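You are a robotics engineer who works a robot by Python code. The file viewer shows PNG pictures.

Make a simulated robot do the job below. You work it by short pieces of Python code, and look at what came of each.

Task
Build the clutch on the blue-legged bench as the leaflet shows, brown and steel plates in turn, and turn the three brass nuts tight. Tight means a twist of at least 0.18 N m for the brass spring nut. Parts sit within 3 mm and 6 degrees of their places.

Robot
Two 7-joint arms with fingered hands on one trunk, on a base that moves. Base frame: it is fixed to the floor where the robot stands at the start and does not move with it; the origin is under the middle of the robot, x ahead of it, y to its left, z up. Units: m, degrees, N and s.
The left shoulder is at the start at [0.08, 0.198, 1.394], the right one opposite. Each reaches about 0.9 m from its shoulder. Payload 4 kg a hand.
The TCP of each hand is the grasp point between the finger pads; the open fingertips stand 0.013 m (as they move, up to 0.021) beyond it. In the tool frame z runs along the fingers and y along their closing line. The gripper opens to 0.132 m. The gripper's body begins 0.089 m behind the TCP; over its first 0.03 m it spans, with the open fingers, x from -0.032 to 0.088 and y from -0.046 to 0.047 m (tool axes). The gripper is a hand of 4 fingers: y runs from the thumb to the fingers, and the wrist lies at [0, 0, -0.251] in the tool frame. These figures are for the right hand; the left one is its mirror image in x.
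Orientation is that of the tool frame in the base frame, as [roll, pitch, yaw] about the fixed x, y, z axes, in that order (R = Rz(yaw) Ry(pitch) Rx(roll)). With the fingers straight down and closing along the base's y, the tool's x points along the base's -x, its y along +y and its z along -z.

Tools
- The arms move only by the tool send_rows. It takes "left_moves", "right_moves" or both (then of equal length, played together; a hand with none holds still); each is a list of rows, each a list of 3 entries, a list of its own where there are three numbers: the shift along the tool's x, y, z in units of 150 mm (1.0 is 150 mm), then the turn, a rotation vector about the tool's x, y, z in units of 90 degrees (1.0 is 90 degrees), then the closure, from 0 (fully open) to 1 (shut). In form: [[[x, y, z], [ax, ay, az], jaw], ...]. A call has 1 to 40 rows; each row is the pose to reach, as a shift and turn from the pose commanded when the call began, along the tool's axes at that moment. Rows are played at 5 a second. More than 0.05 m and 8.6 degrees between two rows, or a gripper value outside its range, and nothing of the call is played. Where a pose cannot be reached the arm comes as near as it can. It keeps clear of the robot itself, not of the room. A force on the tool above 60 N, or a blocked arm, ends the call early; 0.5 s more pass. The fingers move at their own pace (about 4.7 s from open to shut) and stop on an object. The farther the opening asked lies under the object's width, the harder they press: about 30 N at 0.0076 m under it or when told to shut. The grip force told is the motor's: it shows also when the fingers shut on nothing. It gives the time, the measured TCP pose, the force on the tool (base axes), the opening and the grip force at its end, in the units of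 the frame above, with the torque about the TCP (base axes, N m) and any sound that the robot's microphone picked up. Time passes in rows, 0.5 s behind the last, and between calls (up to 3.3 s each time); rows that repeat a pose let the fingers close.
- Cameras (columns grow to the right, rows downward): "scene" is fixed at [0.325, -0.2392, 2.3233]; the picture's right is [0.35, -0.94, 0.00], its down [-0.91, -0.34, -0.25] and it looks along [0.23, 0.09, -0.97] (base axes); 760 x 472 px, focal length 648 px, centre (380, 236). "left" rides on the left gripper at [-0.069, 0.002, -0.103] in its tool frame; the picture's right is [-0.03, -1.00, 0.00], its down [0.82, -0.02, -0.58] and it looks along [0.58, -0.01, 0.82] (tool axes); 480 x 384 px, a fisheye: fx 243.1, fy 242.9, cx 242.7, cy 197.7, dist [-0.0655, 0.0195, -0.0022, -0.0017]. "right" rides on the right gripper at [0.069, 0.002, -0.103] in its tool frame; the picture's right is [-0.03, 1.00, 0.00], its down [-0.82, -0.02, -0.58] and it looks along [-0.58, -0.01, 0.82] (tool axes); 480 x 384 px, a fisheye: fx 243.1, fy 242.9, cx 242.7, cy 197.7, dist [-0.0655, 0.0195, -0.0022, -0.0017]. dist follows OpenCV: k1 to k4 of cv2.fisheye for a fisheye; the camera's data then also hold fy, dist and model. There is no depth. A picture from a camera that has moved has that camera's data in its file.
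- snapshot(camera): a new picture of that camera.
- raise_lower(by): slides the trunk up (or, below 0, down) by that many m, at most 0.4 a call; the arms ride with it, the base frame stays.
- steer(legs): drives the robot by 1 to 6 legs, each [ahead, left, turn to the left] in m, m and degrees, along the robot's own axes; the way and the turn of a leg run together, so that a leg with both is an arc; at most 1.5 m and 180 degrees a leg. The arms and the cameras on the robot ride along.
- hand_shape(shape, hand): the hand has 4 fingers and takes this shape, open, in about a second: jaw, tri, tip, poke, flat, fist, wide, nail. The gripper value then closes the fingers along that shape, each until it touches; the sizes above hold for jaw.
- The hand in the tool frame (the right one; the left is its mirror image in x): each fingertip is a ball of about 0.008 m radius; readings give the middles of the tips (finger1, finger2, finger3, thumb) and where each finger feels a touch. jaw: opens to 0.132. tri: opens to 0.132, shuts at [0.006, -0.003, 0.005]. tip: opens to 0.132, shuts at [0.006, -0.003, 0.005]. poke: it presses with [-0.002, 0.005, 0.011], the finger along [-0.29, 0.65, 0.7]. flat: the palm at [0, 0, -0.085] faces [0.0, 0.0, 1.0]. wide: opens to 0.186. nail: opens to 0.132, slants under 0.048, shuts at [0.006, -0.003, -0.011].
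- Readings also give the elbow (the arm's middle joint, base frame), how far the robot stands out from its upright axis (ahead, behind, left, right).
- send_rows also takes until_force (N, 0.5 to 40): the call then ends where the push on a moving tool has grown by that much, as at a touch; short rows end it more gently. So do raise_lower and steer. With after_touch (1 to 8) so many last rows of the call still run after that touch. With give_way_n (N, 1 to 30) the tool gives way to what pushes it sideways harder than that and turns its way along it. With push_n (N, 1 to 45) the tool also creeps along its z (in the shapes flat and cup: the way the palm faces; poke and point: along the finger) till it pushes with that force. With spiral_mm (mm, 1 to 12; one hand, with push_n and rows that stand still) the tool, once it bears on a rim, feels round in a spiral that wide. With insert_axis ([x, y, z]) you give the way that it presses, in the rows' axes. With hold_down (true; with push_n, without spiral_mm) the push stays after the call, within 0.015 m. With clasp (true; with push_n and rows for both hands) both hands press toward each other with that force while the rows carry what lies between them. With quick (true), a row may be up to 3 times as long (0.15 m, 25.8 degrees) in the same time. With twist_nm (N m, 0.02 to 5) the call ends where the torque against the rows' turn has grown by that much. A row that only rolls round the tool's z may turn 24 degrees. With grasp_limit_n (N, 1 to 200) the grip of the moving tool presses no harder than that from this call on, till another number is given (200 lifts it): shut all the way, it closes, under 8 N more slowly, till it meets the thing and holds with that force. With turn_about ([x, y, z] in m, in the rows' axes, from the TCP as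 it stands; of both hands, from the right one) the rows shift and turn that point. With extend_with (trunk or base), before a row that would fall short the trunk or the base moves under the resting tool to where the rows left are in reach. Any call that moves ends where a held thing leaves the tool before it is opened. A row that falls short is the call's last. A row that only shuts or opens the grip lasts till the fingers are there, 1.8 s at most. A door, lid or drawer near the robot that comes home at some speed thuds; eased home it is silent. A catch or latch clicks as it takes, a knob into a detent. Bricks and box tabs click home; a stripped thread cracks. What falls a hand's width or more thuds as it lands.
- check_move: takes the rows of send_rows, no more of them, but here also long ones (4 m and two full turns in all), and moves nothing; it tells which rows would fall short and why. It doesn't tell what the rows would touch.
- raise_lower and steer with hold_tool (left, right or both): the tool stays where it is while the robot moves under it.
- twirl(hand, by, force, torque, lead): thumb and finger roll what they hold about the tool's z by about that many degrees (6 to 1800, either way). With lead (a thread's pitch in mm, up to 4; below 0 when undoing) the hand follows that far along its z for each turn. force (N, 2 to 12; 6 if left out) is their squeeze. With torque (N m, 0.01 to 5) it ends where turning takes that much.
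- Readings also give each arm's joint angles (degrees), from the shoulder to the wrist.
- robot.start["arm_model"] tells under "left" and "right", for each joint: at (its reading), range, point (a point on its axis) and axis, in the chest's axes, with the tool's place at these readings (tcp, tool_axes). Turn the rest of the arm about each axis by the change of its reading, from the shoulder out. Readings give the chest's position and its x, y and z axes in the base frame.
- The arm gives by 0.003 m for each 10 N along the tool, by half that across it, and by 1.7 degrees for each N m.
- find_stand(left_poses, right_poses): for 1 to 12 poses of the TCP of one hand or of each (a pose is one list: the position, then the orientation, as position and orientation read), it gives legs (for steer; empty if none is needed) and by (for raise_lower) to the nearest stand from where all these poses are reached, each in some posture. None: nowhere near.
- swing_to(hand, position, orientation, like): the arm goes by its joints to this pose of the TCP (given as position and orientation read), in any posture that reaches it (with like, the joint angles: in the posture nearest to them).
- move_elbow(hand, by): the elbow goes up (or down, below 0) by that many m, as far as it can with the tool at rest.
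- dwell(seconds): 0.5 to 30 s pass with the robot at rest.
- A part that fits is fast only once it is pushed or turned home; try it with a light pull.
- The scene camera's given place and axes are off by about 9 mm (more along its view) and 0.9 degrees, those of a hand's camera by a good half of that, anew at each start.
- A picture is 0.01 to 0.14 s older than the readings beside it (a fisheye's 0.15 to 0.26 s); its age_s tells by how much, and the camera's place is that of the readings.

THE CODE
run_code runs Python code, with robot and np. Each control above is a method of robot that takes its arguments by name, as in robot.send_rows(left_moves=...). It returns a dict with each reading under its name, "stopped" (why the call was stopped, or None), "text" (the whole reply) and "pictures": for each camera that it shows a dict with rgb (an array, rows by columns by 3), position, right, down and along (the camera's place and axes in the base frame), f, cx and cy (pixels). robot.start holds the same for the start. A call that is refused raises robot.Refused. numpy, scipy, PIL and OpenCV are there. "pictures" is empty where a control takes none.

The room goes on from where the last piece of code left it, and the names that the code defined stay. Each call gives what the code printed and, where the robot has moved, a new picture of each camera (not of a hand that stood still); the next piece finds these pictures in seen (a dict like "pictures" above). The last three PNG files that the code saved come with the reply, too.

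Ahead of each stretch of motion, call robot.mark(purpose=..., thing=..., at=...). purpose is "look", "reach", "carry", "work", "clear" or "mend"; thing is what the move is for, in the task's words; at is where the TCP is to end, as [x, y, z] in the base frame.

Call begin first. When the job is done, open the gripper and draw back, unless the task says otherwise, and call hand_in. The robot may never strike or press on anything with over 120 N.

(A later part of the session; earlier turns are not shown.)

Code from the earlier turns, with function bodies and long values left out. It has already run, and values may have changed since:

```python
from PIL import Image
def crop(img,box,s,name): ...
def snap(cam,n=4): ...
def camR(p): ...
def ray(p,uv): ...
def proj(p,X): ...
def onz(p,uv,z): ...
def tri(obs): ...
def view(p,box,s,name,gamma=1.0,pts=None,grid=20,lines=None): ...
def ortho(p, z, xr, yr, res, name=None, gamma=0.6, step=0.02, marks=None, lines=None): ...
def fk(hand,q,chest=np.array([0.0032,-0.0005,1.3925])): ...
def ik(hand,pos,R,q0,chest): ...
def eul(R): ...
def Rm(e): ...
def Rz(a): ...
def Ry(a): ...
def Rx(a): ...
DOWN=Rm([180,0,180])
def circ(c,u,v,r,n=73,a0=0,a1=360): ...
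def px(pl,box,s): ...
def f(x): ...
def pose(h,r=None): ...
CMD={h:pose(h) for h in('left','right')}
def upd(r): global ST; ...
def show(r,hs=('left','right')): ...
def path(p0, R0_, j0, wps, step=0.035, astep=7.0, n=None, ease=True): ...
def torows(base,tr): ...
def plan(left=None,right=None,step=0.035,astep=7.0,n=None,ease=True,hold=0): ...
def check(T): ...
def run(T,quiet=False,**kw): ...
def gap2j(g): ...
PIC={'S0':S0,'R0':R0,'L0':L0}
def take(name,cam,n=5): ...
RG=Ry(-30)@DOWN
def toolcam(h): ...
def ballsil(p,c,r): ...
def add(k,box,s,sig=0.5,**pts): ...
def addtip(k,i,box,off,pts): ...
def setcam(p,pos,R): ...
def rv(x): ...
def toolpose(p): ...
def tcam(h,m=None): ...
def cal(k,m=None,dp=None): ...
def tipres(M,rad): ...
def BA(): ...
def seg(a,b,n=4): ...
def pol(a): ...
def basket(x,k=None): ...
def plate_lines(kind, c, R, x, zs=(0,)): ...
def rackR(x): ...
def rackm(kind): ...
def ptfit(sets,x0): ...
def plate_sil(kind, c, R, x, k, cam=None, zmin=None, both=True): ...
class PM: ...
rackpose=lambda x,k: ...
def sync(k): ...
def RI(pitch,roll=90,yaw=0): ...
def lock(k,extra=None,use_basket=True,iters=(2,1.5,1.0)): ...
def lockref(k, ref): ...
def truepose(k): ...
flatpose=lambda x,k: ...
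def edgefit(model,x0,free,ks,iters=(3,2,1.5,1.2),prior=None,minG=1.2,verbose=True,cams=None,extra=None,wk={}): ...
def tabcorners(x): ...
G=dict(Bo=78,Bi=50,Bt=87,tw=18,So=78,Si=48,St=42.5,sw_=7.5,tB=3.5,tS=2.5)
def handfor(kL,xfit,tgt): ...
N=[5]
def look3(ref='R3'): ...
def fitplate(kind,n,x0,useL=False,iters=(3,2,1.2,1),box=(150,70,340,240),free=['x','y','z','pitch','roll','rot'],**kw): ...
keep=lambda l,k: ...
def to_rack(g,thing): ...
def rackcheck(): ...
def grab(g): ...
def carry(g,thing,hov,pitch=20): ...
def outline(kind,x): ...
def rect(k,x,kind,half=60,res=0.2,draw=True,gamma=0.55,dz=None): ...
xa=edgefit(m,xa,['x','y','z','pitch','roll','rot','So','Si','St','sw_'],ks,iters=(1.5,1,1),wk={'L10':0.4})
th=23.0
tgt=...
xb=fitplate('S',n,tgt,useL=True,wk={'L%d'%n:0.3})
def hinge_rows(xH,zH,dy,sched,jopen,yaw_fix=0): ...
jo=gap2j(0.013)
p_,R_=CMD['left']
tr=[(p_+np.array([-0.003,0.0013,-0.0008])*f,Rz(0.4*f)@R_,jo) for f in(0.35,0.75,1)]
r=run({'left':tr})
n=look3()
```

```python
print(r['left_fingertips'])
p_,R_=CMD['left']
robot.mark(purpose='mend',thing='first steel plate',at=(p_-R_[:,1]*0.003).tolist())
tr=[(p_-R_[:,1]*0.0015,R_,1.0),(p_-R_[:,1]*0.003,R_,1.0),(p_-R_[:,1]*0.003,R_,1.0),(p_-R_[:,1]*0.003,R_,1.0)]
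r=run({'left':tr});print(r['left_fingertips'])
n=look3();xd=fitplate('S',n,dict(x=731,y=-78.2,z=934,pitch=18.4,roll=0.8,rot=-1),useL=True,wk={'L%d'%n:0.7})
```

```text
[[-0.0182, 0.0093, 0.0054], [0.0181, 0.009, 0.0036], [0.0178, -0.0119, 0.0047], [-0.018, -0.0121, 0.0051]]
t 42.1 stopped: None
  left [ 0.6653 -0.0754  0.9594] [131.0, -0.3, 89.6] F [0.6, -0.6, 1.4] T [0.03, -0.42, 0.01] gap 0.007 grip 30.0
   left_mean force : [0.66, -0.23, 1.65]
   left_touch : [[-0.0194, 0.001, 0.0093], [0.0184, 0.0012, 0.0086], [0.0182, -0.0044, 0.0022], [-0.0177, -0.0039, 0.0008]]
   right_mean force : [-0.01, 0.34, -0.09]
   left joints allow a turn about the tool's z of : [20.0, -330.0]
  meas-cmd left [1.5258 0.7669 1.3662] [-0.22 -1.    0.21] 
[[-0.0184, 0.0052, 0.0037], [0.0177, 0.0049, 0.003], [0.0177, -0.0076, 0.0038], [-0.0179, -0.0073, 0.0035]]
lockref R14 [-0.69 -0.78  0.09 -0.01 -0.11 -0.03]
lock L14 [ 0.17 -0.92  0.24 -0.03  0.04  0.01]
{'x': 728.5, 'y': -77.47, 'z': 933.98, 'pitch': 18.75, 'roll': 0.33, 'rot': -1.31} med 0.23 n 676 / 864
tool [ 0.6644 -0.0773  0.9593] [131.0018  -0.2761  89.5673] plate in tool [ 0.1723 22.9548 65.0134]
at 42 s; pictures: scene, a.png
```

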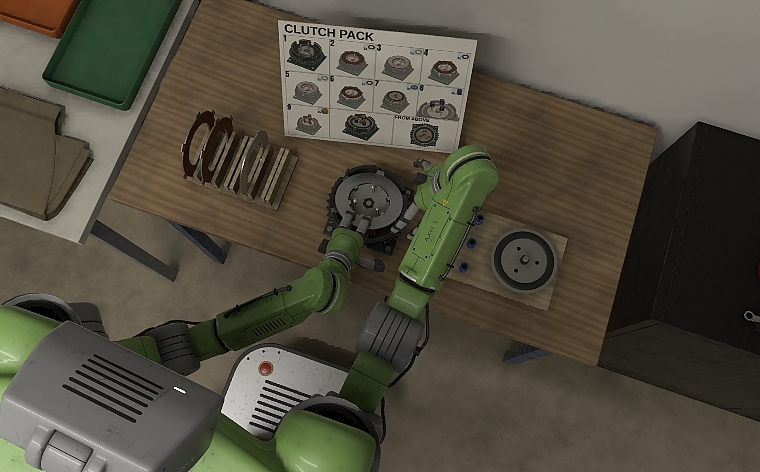

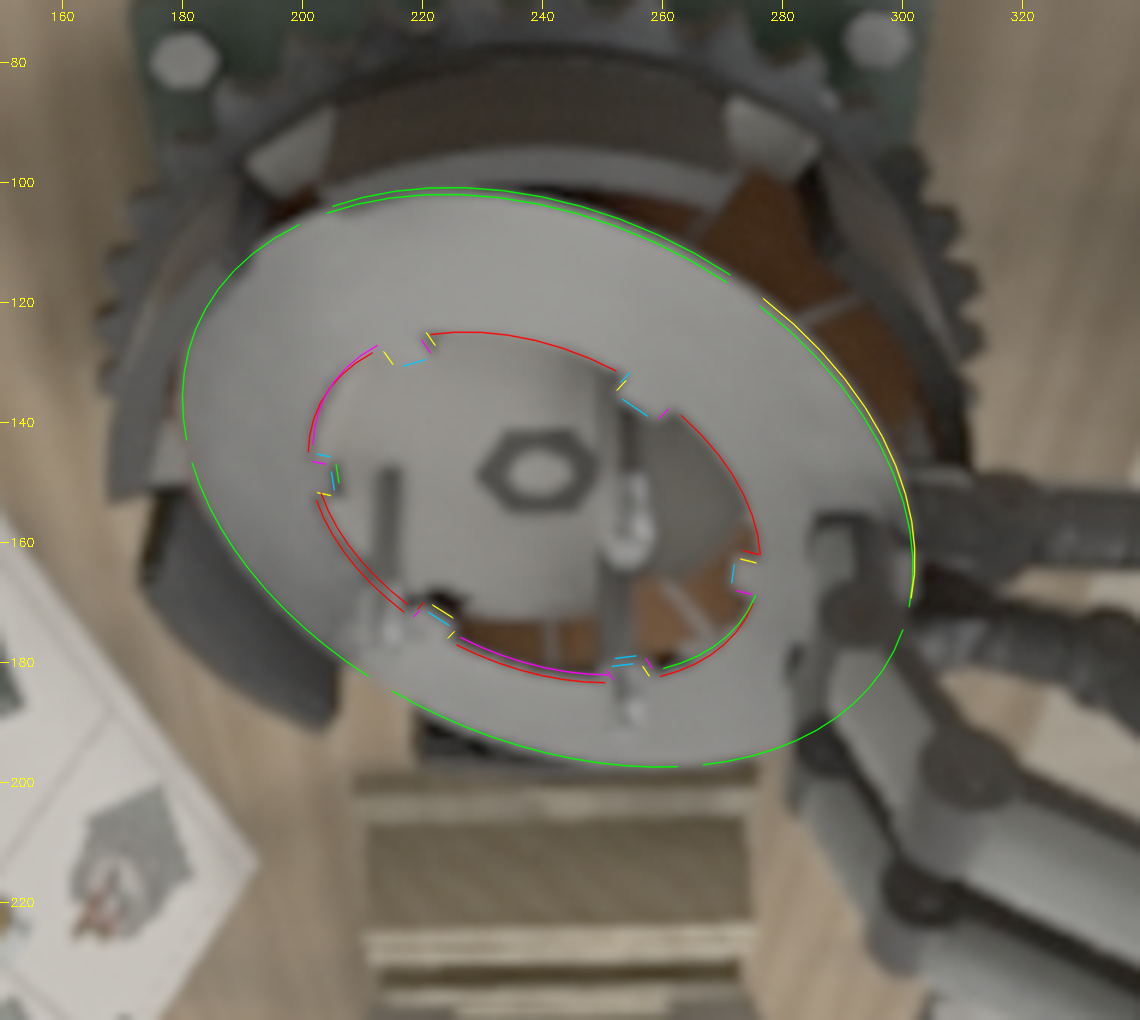

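```python
p_,R_=CMD['left'];c=np.array([0.7285,-0.0775,0.934])
tr=[(c+Rz(a)@(p_-c)+np.array([0.0005,0.0001,0])*a/1.5,Rz(a)@R_,1.0) for a in(0.75,1.5)]
r=run({'left':tr})
n=look3();xd=fitplate('S',n,dict(x=729,y=-77.4,z=934,pitch=18.7,roll=0.3,rot=-0.3),useL=True,wk={'L%d'%n:0.7})
view(PIC['L%d'%n],(160,50,300,250),6,'b.png',0.55,lines=[proj(cal('L%d'%n),l) for l in PM('S',flatpose,xd,['L%d'%n])(xd,'L%d'%n)])
```

```text
t 42.8 stopped: None
  left [ 0.6667 -0.0778  0.9598] [130.7, -0.3, 90.7] F [1.0, 0.3, 1.7] T [0.04, -0.38, 0.0] gap 0.0071 grip 30.0
   left_touch : [[-0.0189, 0.0007, 0.0092], [0.0177, 0.0012, 0.0091], [0.0177, -0.0041, 0.0014], [-0.0178, -0.0043, 0.0012]]
   left joints allow a turn about the tool's z of : [20.0, -330.0]
  meas-cmd left [ 2.4385 -0.0383  1.7662] [-0.19 -1.3  -0.2 ] 
lockref R15 [-0.81 -0.83  0.01 -0.   -0.13 -0.03]
lock L15 [-0.92  0.   -0.45  0.02  0.04 -0.03]
{'x': 728.25, 'y': -78.03, 'z': 934.02, 'pitch': 18.67, 'roll': 0.11, 'rot': -0.73} med 0.24 n 670 / 864
tool [ 0.6642 -0.0787  0.9592] [130.743   -0.3525  90.6992] plate in tool [-0.2992 22.7062 65.0072]
at 43 s; pictures: scene, a.png, b.png
```

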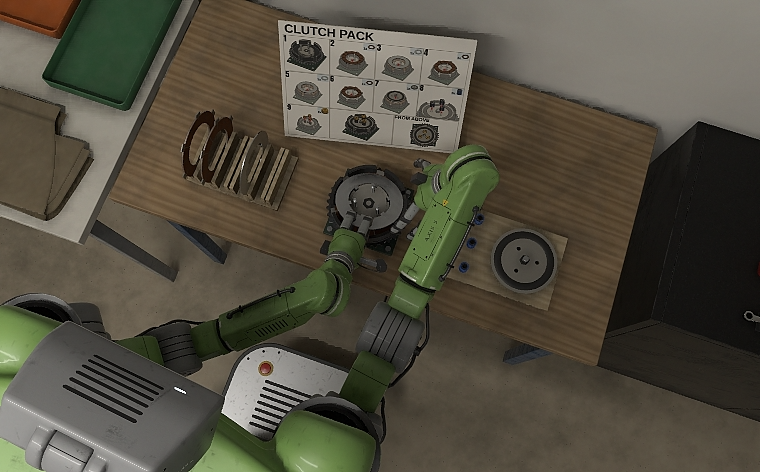

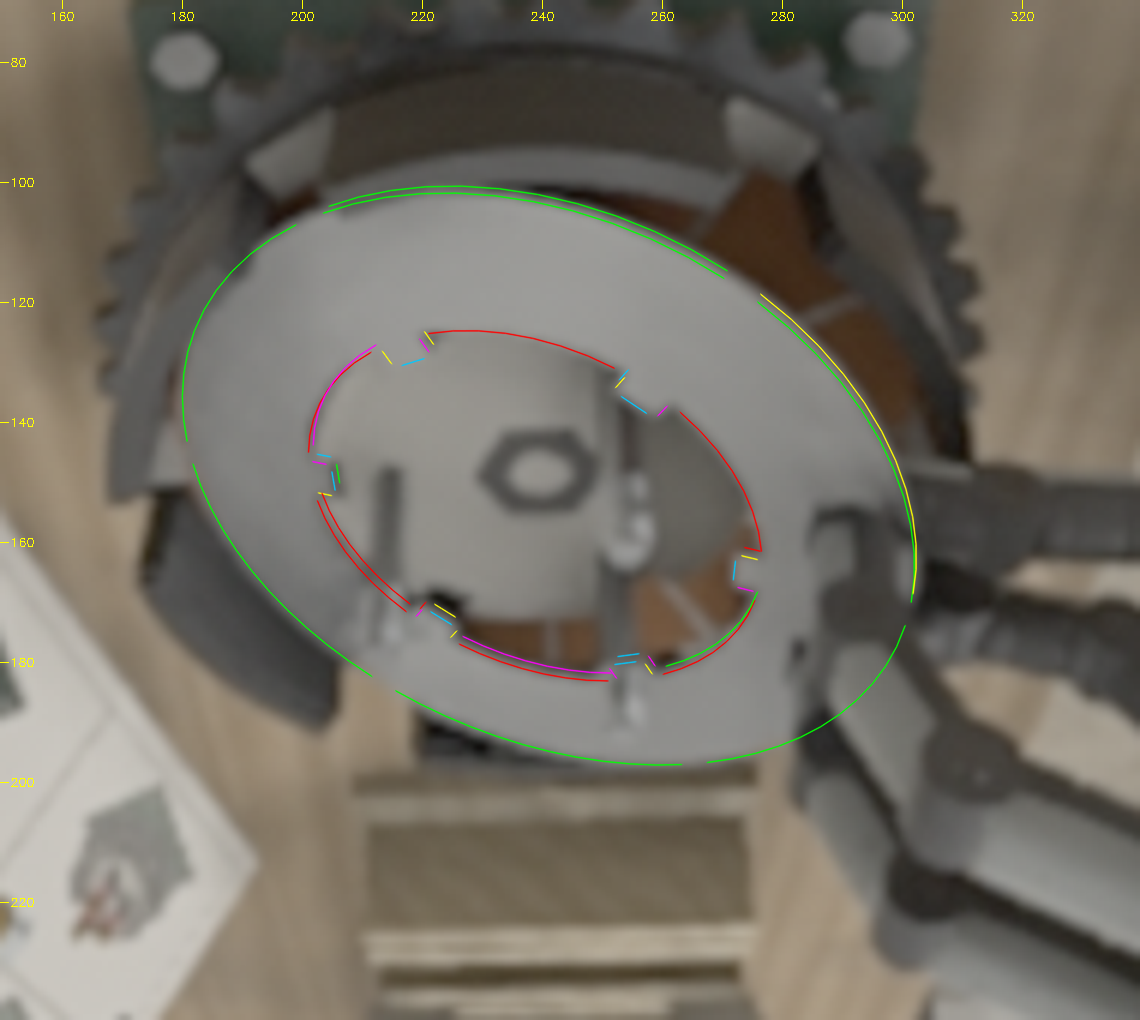

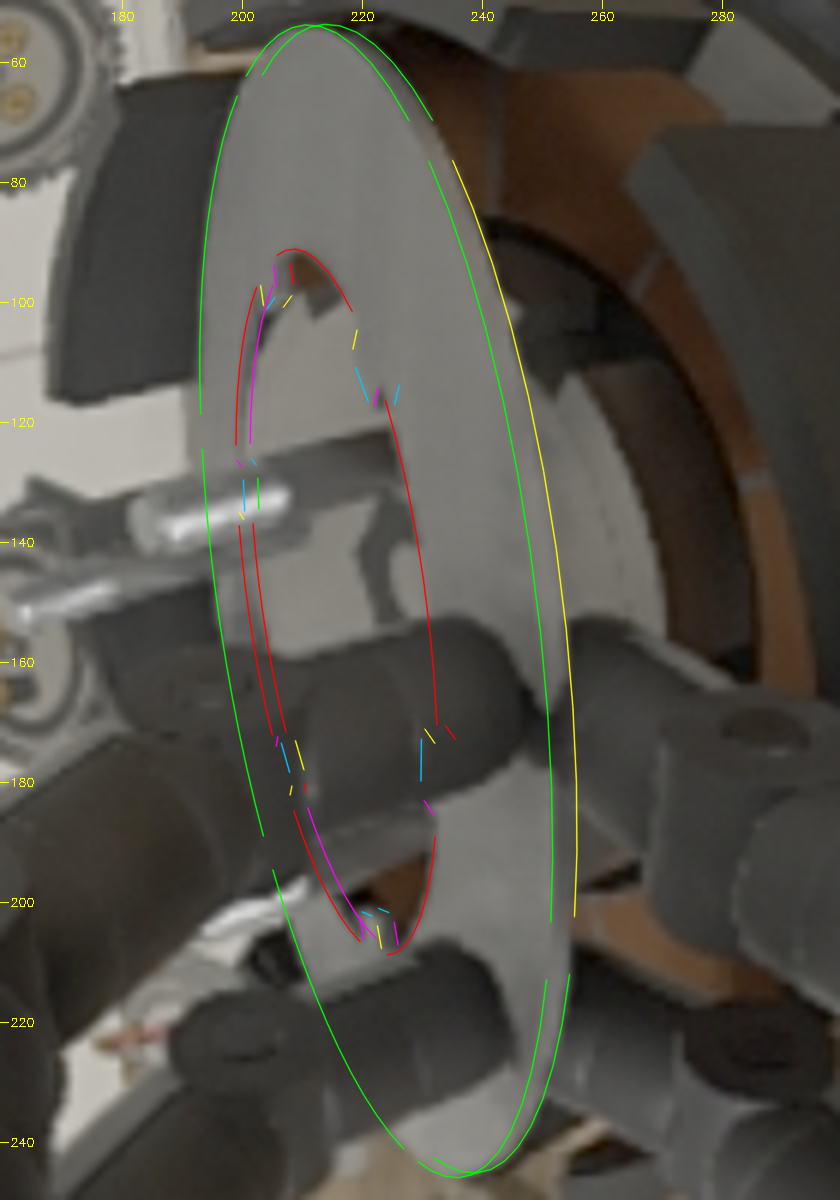

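```python
p_,R_=CMD['left']
tr=[(p_+np.array([0.0017,0.0001,0])*f,Rz(1.0*g)@R_,1.0) for f,g in((0.4,0.7),(1,1))]
r=run({'left':tr})
n=look3();xd=fitplate('S',n,dict(x=729.3,y=-77.5,z=934,pitch=18.7,roll=0.1,rot=-0.3),useL=True,wk={'L%d'%n:0.7})
```

```text
t 43.5 stopped: None
  left [ 0.6661 -0.081   0.9588] [131.0, -0.5, 91.6] F [-1.2, -0.6, 3.0] T [-0.03, -0.46, -0.08] gap 0.0071 grip 29.3
   left_touch : [[-0.0172, 0.0018, 0.0092], [0.0182, 0.0006, 0.0084], [0.0182, -0.004, 0.0025], [-0.0179, -0.0046, 0.0015]]
   left joints allow a turn about the tool's z of : [20.0, -330.0]
  meas-cmd left [ 0.1385 -3.3383  0.7662] [ 0.02 -1.   -0.3 ] 
lockref R16 [-0.56 -0.89 -0.11 -0.01 -0.09 -0.02]
lock L16 [-0.3  -0.27  0.35  0.03  0.02 -0.01]
{'x': 729.18, 'y': -78.56, 'z': 933.67, 'pitch': 18.57, 'roll': 0.05, 'rot': 0.28} med 0.23 n 657 / 864
tool [ 0.6652 -0.0808  0.9589] [131.0792  -0.5182  91.6326] plate in tool [ 0.237  23.0634 64.8789]
at 44 s; pictures: scene, a.png
```

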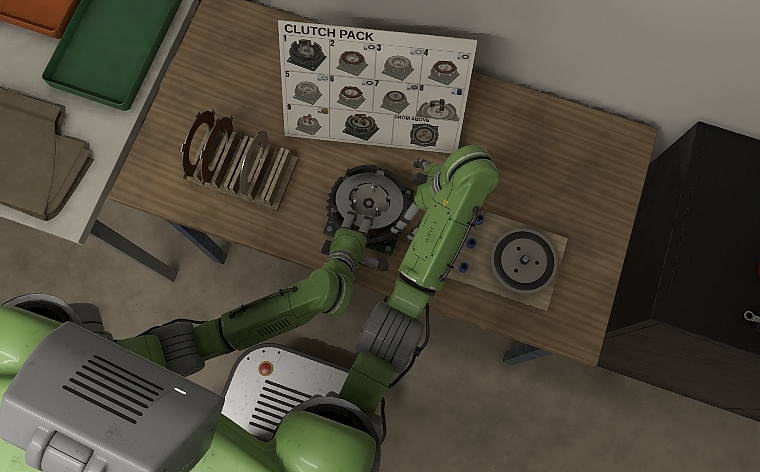

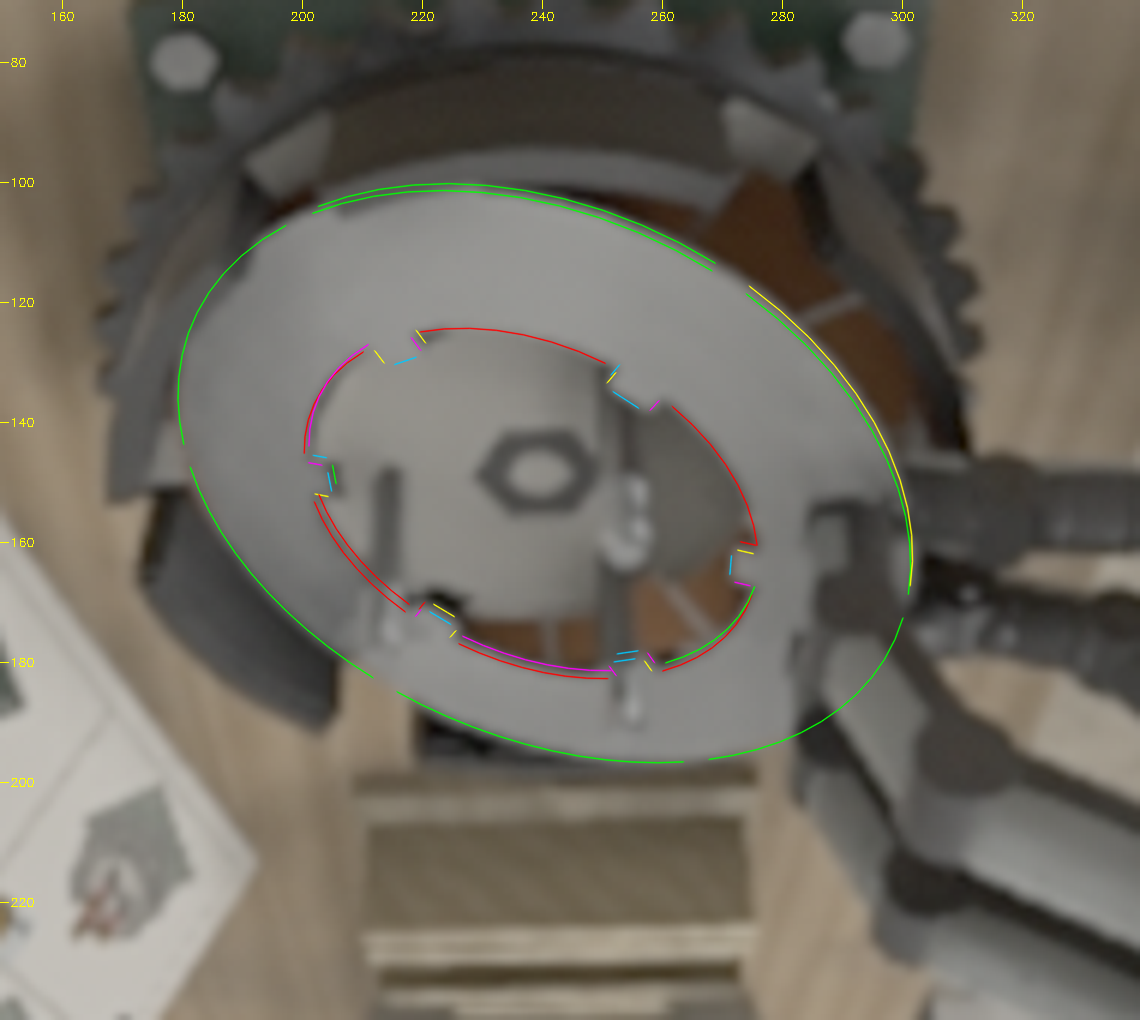

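```python
p_,R_=CMD['left'];p1=p_+[0,0.0022,0];p2=p1+[0.0003,0,0.0018]
robot.mark(purpose='carry',thing='first steel plate',at=p2.tolist())
tr=[(p_+[0,0.0012,0],R_,1.0),(p1,R_,1.0),(p2,R_,jo),(p2,R_,jo),(p2,R_,jo),(p2,R_,jo)]
r=run({'left':tr});print(r['left_fingertips'])
n=look3();xd=fitplate('S',n,dict(x=729.3,y=-77.5,z=933.5,pitch=18.3,roll=0.1,rot=-0.3),useL=True,wk={'L%d'%n:0.7})
```

```text
t 45.0 stopped: None
  left [ 0.6664 -0.0765  0.9597] [131.9, -0.5, 91.8] F [0.4, -0.8, 0.0] T [0.04, 0.02, -0.01] gap 0.0127 grip 0.1
   left_mean force : [0.66, -0.26, 0.6]
   left_touch : [None, None, [0.0184, -0.0344, -0.003], None]
   right_mean force : [0.0, 0.11, 0.1]
   left joints allow a turn about the tool's z of : [20.0, -330.0]
  meas-cmd left [ 0.1385 -1.0383 -0.1338] [-0.01 -0.1  -0.09] 
[[-0.0181, 0.0072, 0.0025], [0.018, 0.0075, 0.0038], [0.0177, -0.0107, 0.0042], [-0.0181, -0.0118, 0.003]]
lockref R17 [-0.49 -0.65  0.32  0.02 -0.05 -0.08]
lock L17 [ 0.7   0.19  0.13 -0.01  0.04  0.  ]
{'x': 730.36, 'y': -75.63, 'z': 933.89, 'pitch': 18.63, 'roll': 0.57, 'rot': -0.21} med 0.21 n 669 / 864
tool [ 0.6662 -0.0767  0.9593] [131.9734  -0.482   91.8075] plate in tool [-1.1735 23.9951 64.6837]
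at 45 s; pictures: scene, left, a.png
```

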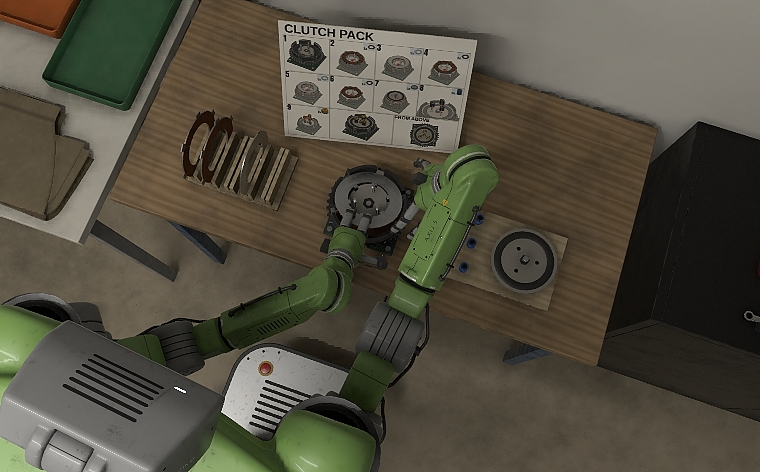

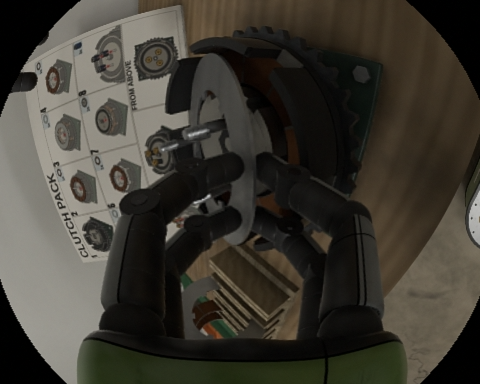

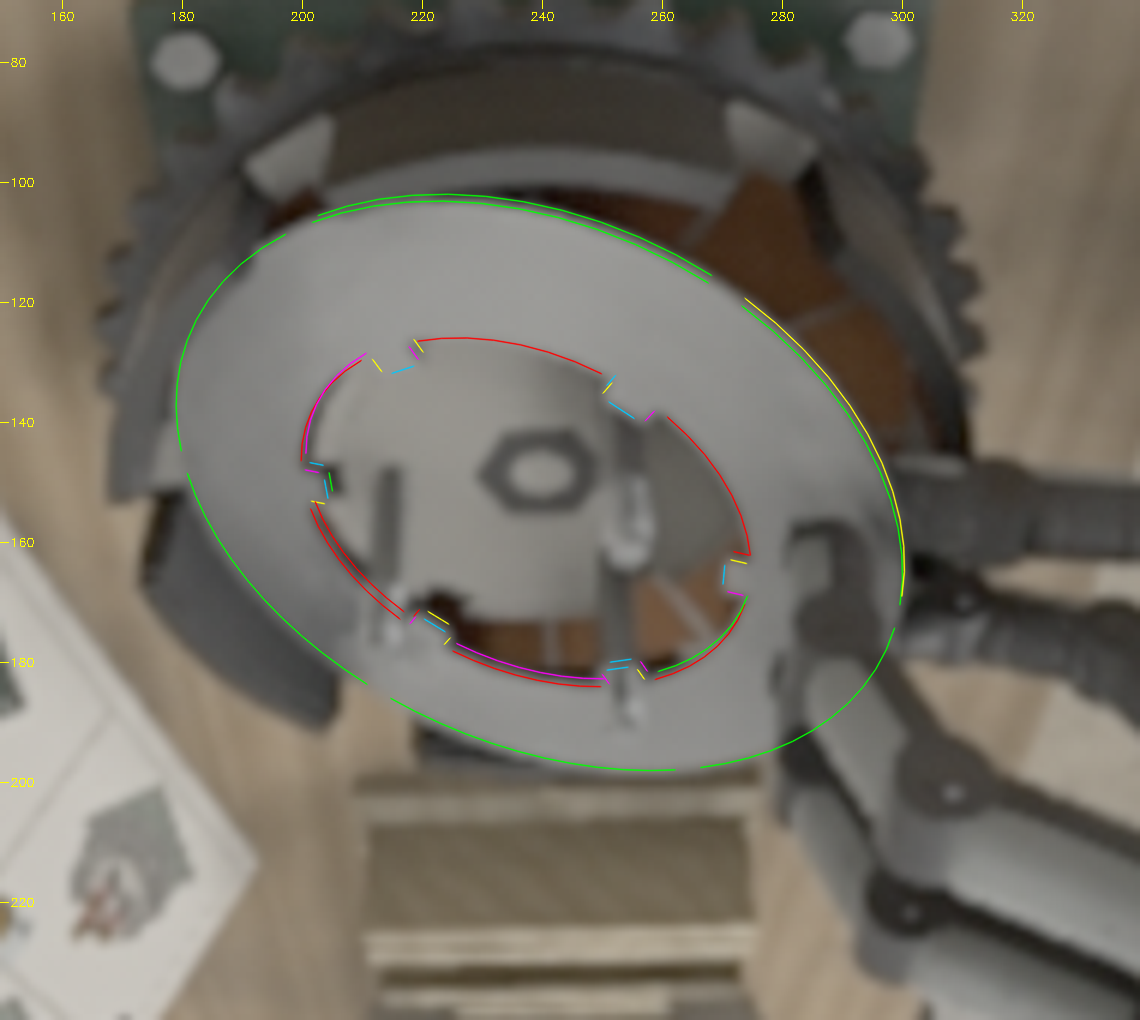

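```python
p_,R_=CMD['left']
tr=[(p_+[-d,-y,z],R_,jo) for d,y,z in((0.001,0.0007,0.0005),(0.003,0.001,0.001),(0.007,0.001,0.0015),(0.013,0.001,0.002),(0.021,0.001,0.002),(0.029,0.001,0.003),(0.034,0.001,0.004))]
robot.mark(purpose='clear',thing='first steel plate',at=tr[-1][0].tolist())
r=run({'left':tr});print(r['left_fingertips'])
n=look3();xd=fitplate('S',n,dict(x=725.7,y=-77,z=910.5,pitch=0,roll=0,rot=-0.2),useL=True,wk={'L%d'%n:0.7})
view(PIC['R%d'%n],(160,70,330,210),8,'c.png',0.55)
view(PIC['L%d'%n],(100,30,380,280),4,'b.png',0.55)
```

```text
t 46.7 stopped: None
  left [ 0.6332 -0.0789  0.9638] [131.8, -0.5, 91.7] F [-0.1, -0.4, 0.2] T [0.01, 0.01, -0.01] gap 0.0122 grip 0.3
   left joints allow a turn about the tool's z of : [20.0, -330.0]
  meas-cmd left [ 0.9385 -2.4383 -0.0338] [-0.   -0.2  -0.19] 
[[-0.0172, 0.0144, 0.0058], [0.018, 0.0138, 0.0051], [0.0176, -0.0141, 0.0054], [-0.018, -0.0137, 0.0048]]
lockref R18 [-0.64 -0.66 -0.03 -0.   -0.1  -0.03]
lock L18 [-0.1  -0.18 -0.34 -0.    0.04 -0.03]
{'x': 727.28, 'y': -76.53, 'z': 913.42, 'pitch': 2.81, 'roll': -2.31, 'rot': -0.3} med 0.25 n 445 / 872
tool [ 0.6321 -0.0785  0.9639] [131.8655  -0.4819  91.6488] plate in tool [ -1.2012  25.9518 104.6117]
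at 47 s; pictures: scene, left, a.png, c.png, b.png
```

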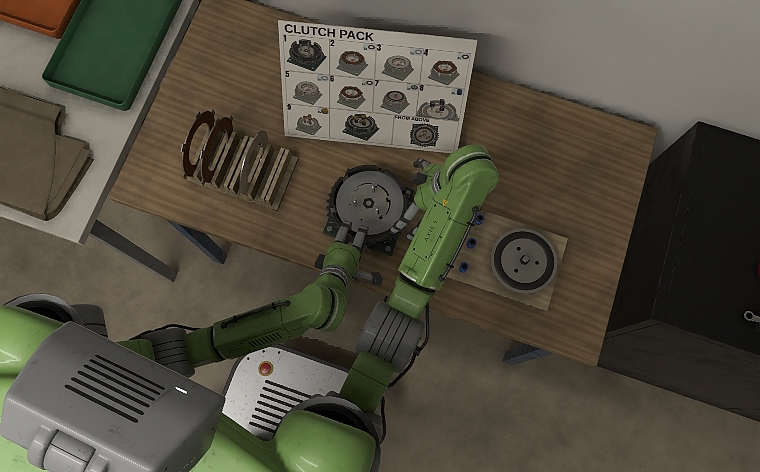

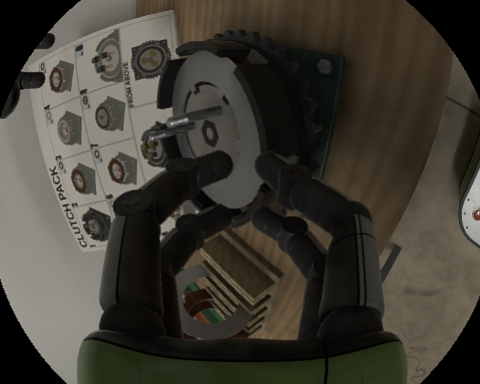

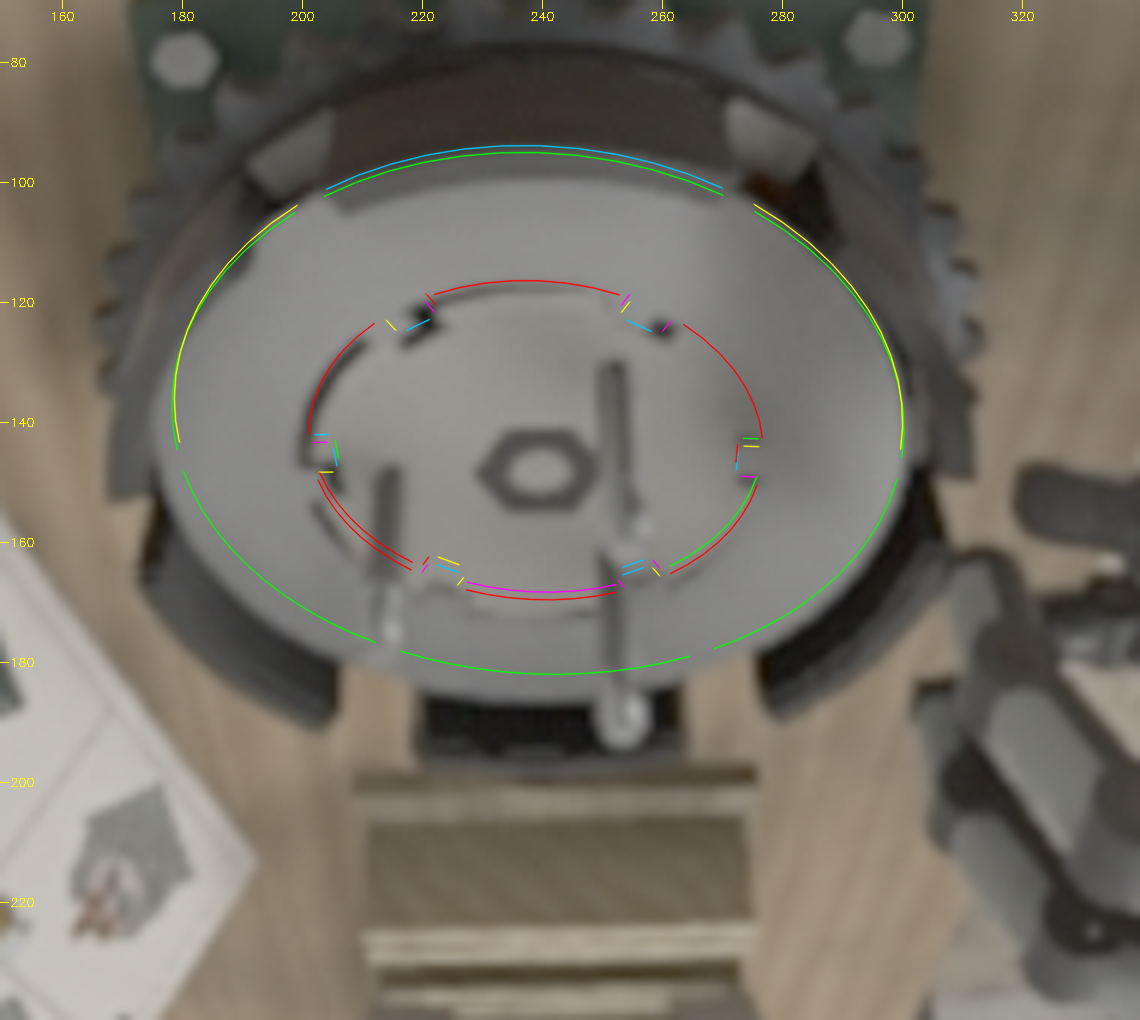

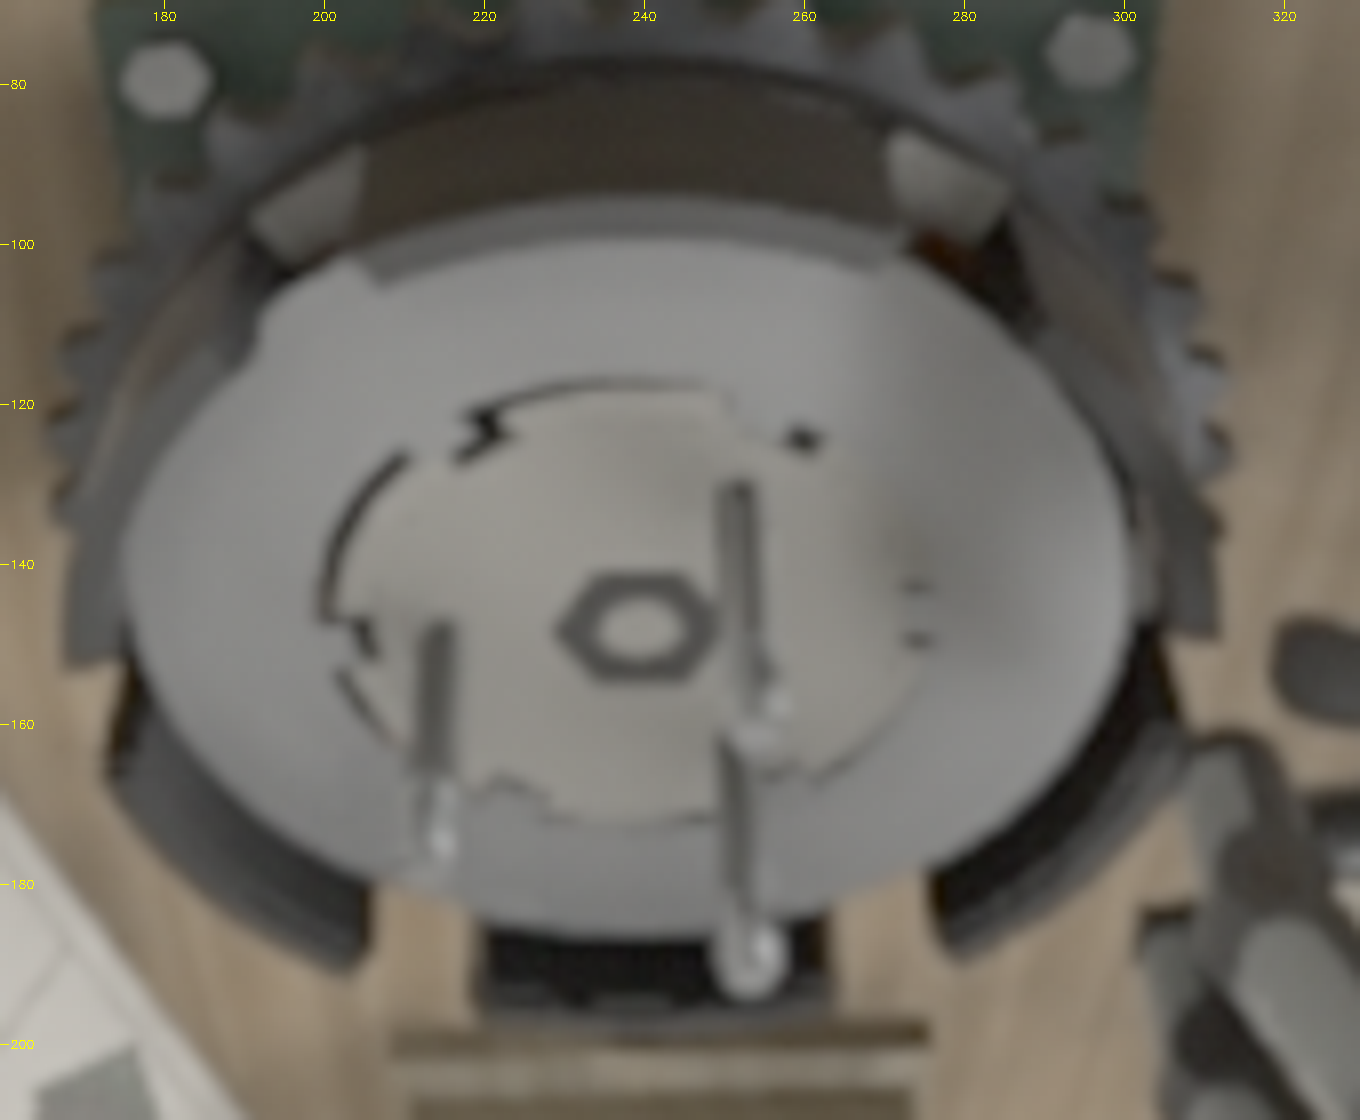

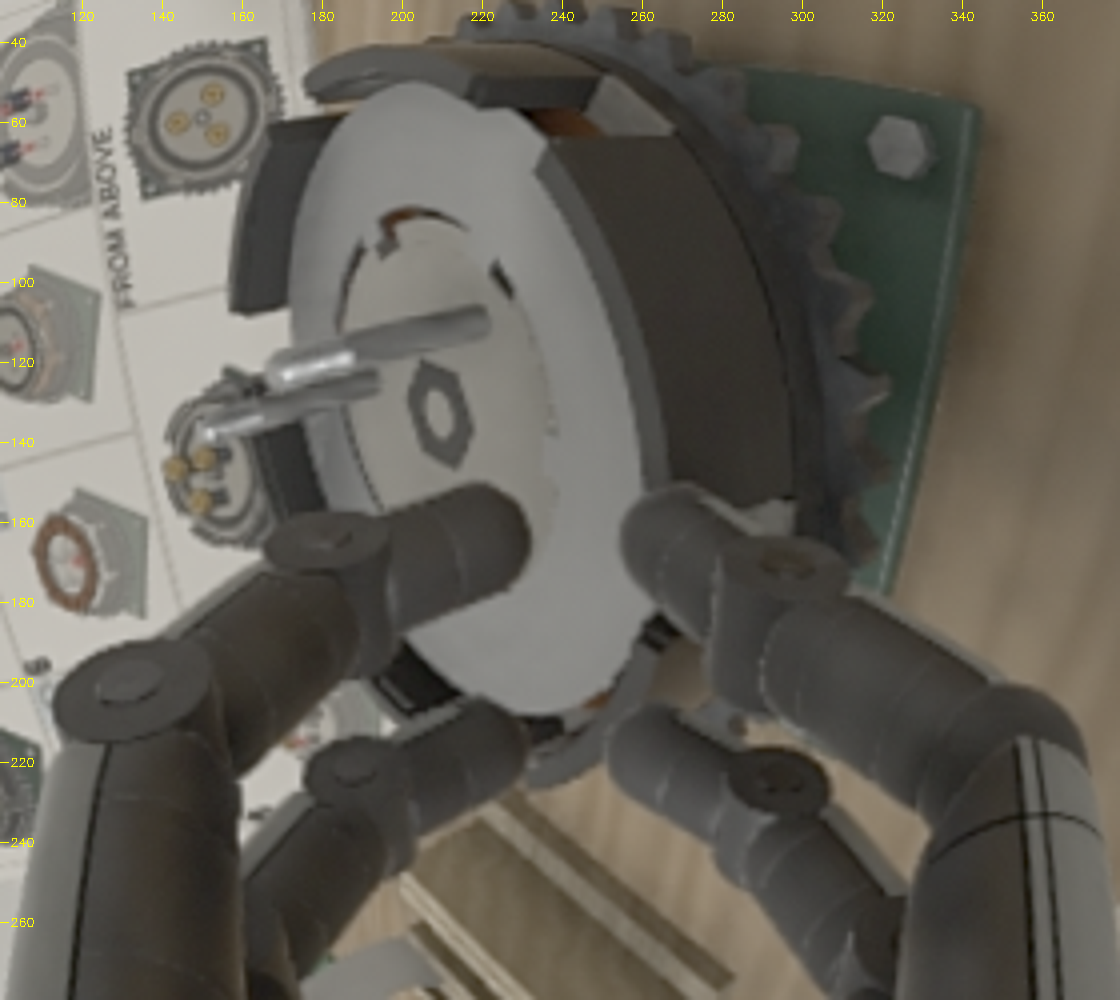

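```python
xd=fitplate('S',n,dict(x=727.7,y=-77.3,z=921,pitch=0,roll=0,rot=-0.2),useL=True,wk={'L%d'%n:0.7},iters=(2,1.2,1))
Image.fromarray(np.hstack([rect(k,xd,'S',res=0.17) for k in ('R%d'%n,'S%d'%n)])).save('b.png')
view(PIC['S%d'%n],(320,160,420,250),11,'c.png',0.6)
```

```text
{'x': 728.29, 'y': -79.01, 'z': 920.58, 'pitch': 1.52, 'roll': -0.02, 'rot': 3.29} med 0.17 n 619 / 872
tool [ 0.6321 -0.0785  0.9639] [131.8655  -0.4819  91.6488] plate in tool [ -3.65    31.9233 100.5123]
at 47 s; pictures: a.png, b.png, c.png
```

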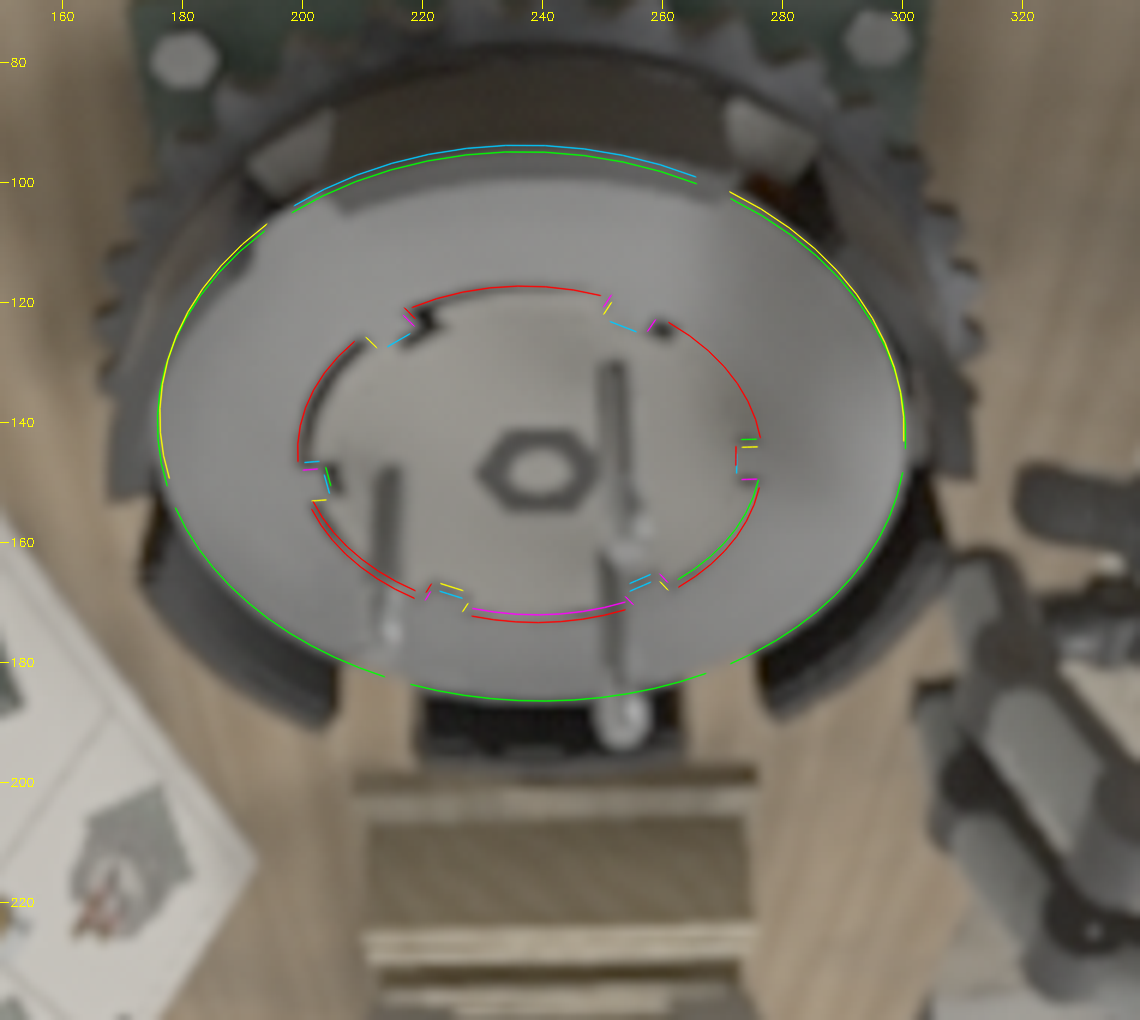

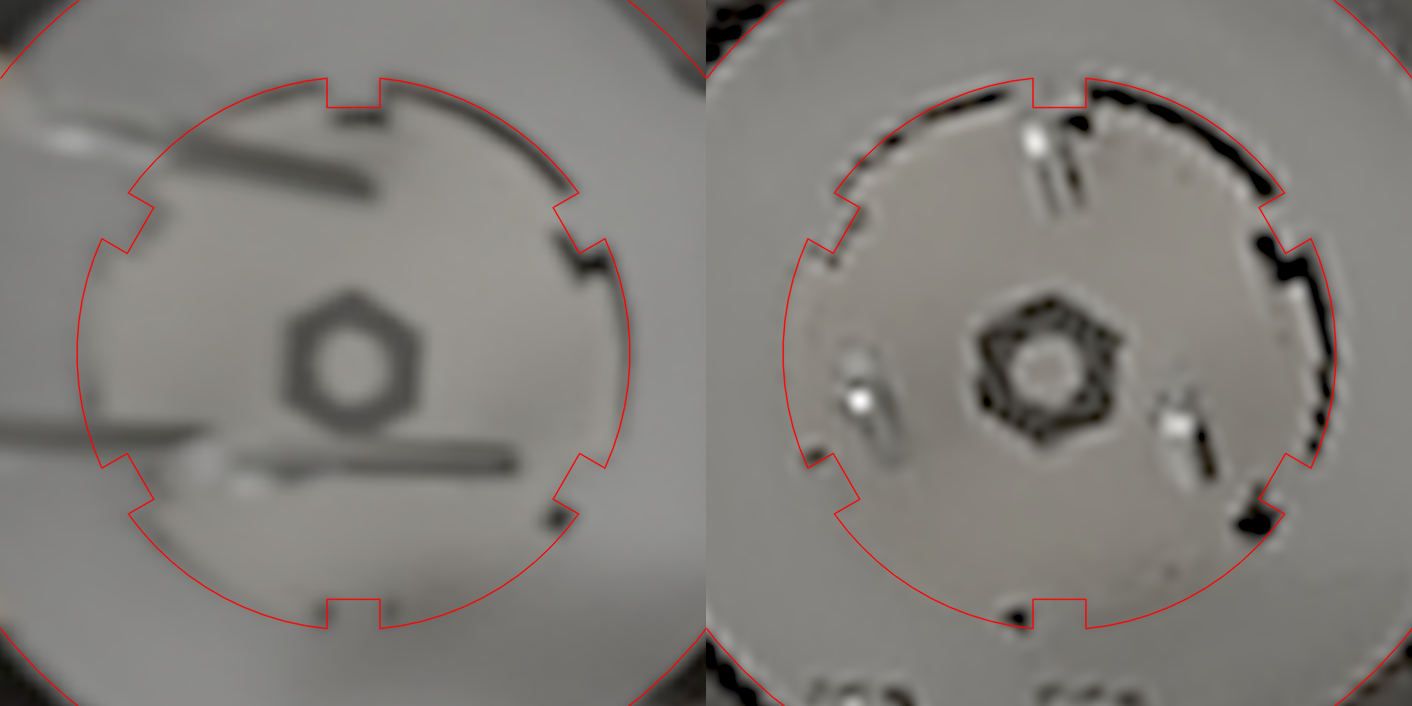

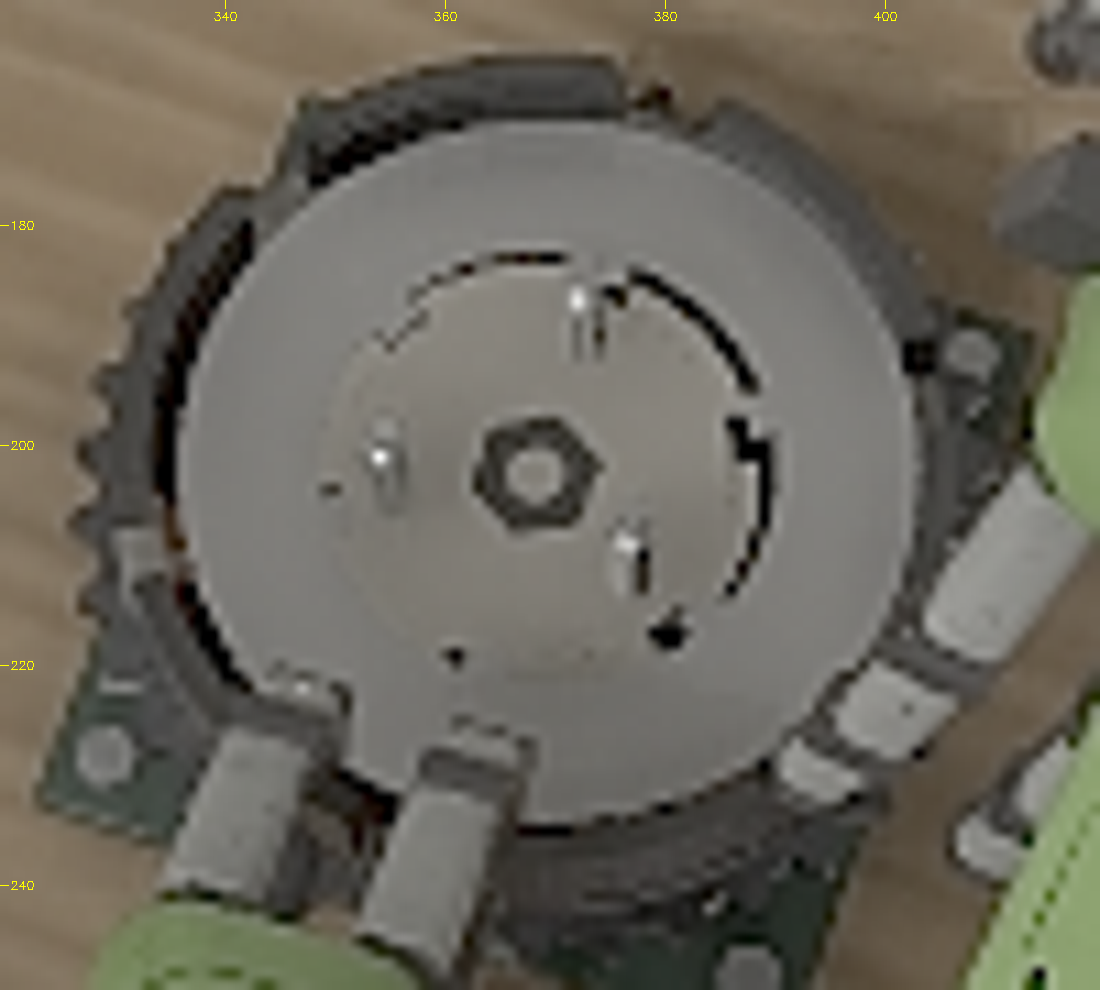

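```python
sync('L18');sync('R18')
gB2=np.array([0.7260,0.2873,0.9417])-RG[:,2]*0.072
p0=CMD['left'][0]
WL=[(p0+[-0.008,0.04,0.06],RI(46,70),jo),(gB2-RG[:,2]*0.075+[0,-0.05,0],RI(58,8),jo),(gB2-RG[:,2]*0.028,RG,jo,0.02)]
RD=Rz(93.5)@DOWN;pr=np.array([0.7283,-0.079,0.945]);jr=gap2j(0.094)
TL=plan(left=WL)['left'];n_=len(TL)
TR=[(CMD['right'][0],CMD['right'][1],jr*i/4) for i in range(1,5)]+path(*CMD['right'],jr,[([0.728,-0.088,1.01],Rx(3)@RD,jr),(pr,RD,jr,0.02)],n=n_-4)
T={'left':TL,'right':TR};check(T)
robot.mark(purpose='mend',thing='first steel plate',at=pr.tolist())
r=run(T)
def lookR():
    N[0]+=1;k='R%d'%N[0];take(k,'right');lock(k);P_,R_=truepose(k);print('tool',P_,eul(R_));return k
k=lookR()
x=dict(xd);m=PM('S',flatpose,x,[k]);xe=edgefit(m,x,['x','y','z','pitch','roll','rot'],[k],iters=(2.5,1.5,1))
edgefit(m,xe,['x','y','z','pitch','roll','rot','Si','St','sw_'],[k],iters=(1.5,1))
view(PIC[k],(100,50,390,300),4.5,'a.png',0.55,lines=[proj(cal(k),l) for l in m(xe,k)])
view(PIC[k],(150,100,330,250),7,'b.png',0.55)
```

```text
every row is in reach
left fingertips at the last pose, as now bent (base frame): [[0.693, 0.302, 1.032], [0.662, 0.302, 1.014], [0.662, 0.274, 1.014], [0.693, 0.274, 1.033]]
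right fingertips at the last pose, as now bent (base frame): [[0.656, -0.1, 0.94], [0.654, -0.064, 0.94], [0.802, -0.055, 0.94], [0.804, -0.091, 0.94]]
t 50.8 stopped: None
  left [0.675  0.2905 1.0271] [-179.9, 30.3, -179.6] F [-0.2, -0.6, 0.7] T [0.02, 0.01, 0.04] gap 0.0126 grip 0.1
  right [ 0.729  -0.077   0.9451] [179.9, -0.1, -86.5] F [-0.9, 0.0, 0.2] T [0.02, -0.02, 0.02] gap 0.093 grip 0.1
   left joints allow a turn about the tool's z of : [30.0, -320.0]
   right joints allow a turn about the tool's z of : [210.0, -150.0]
  meas-cmd left [-1.      3.2    -1.2025] [-0.09 -0.3   0.35] 
  meas-cmd right [0.7 2.  0.1] [-0.11  0.09 -0.  ] 
lock R19 [ 0.59  0.02 -0.79 -0.04  0.   -0.04]
tool [ 0.729  -0.0767  0.9451] [179.9039  -0.1298 -86.5649]
{'x': 727.75, 'y': -79.12, 'z': 920.5, 'pitch': 1.23, 'roll': -0.07, 'rot': 3.4} med 0.22 n 216 / 272
{'x': 727.79, 'y': -79.12, 'z': 920.51, 'pitch': 1.29, 'roll': -0.07, 'rot': 3.45, 'Si': 46.97, 'St': 41.79, 'sw_': 9.29} med 0.22 n 217 / 272
at 51 s; pictures: scene, right, left, a.png, b.png
```

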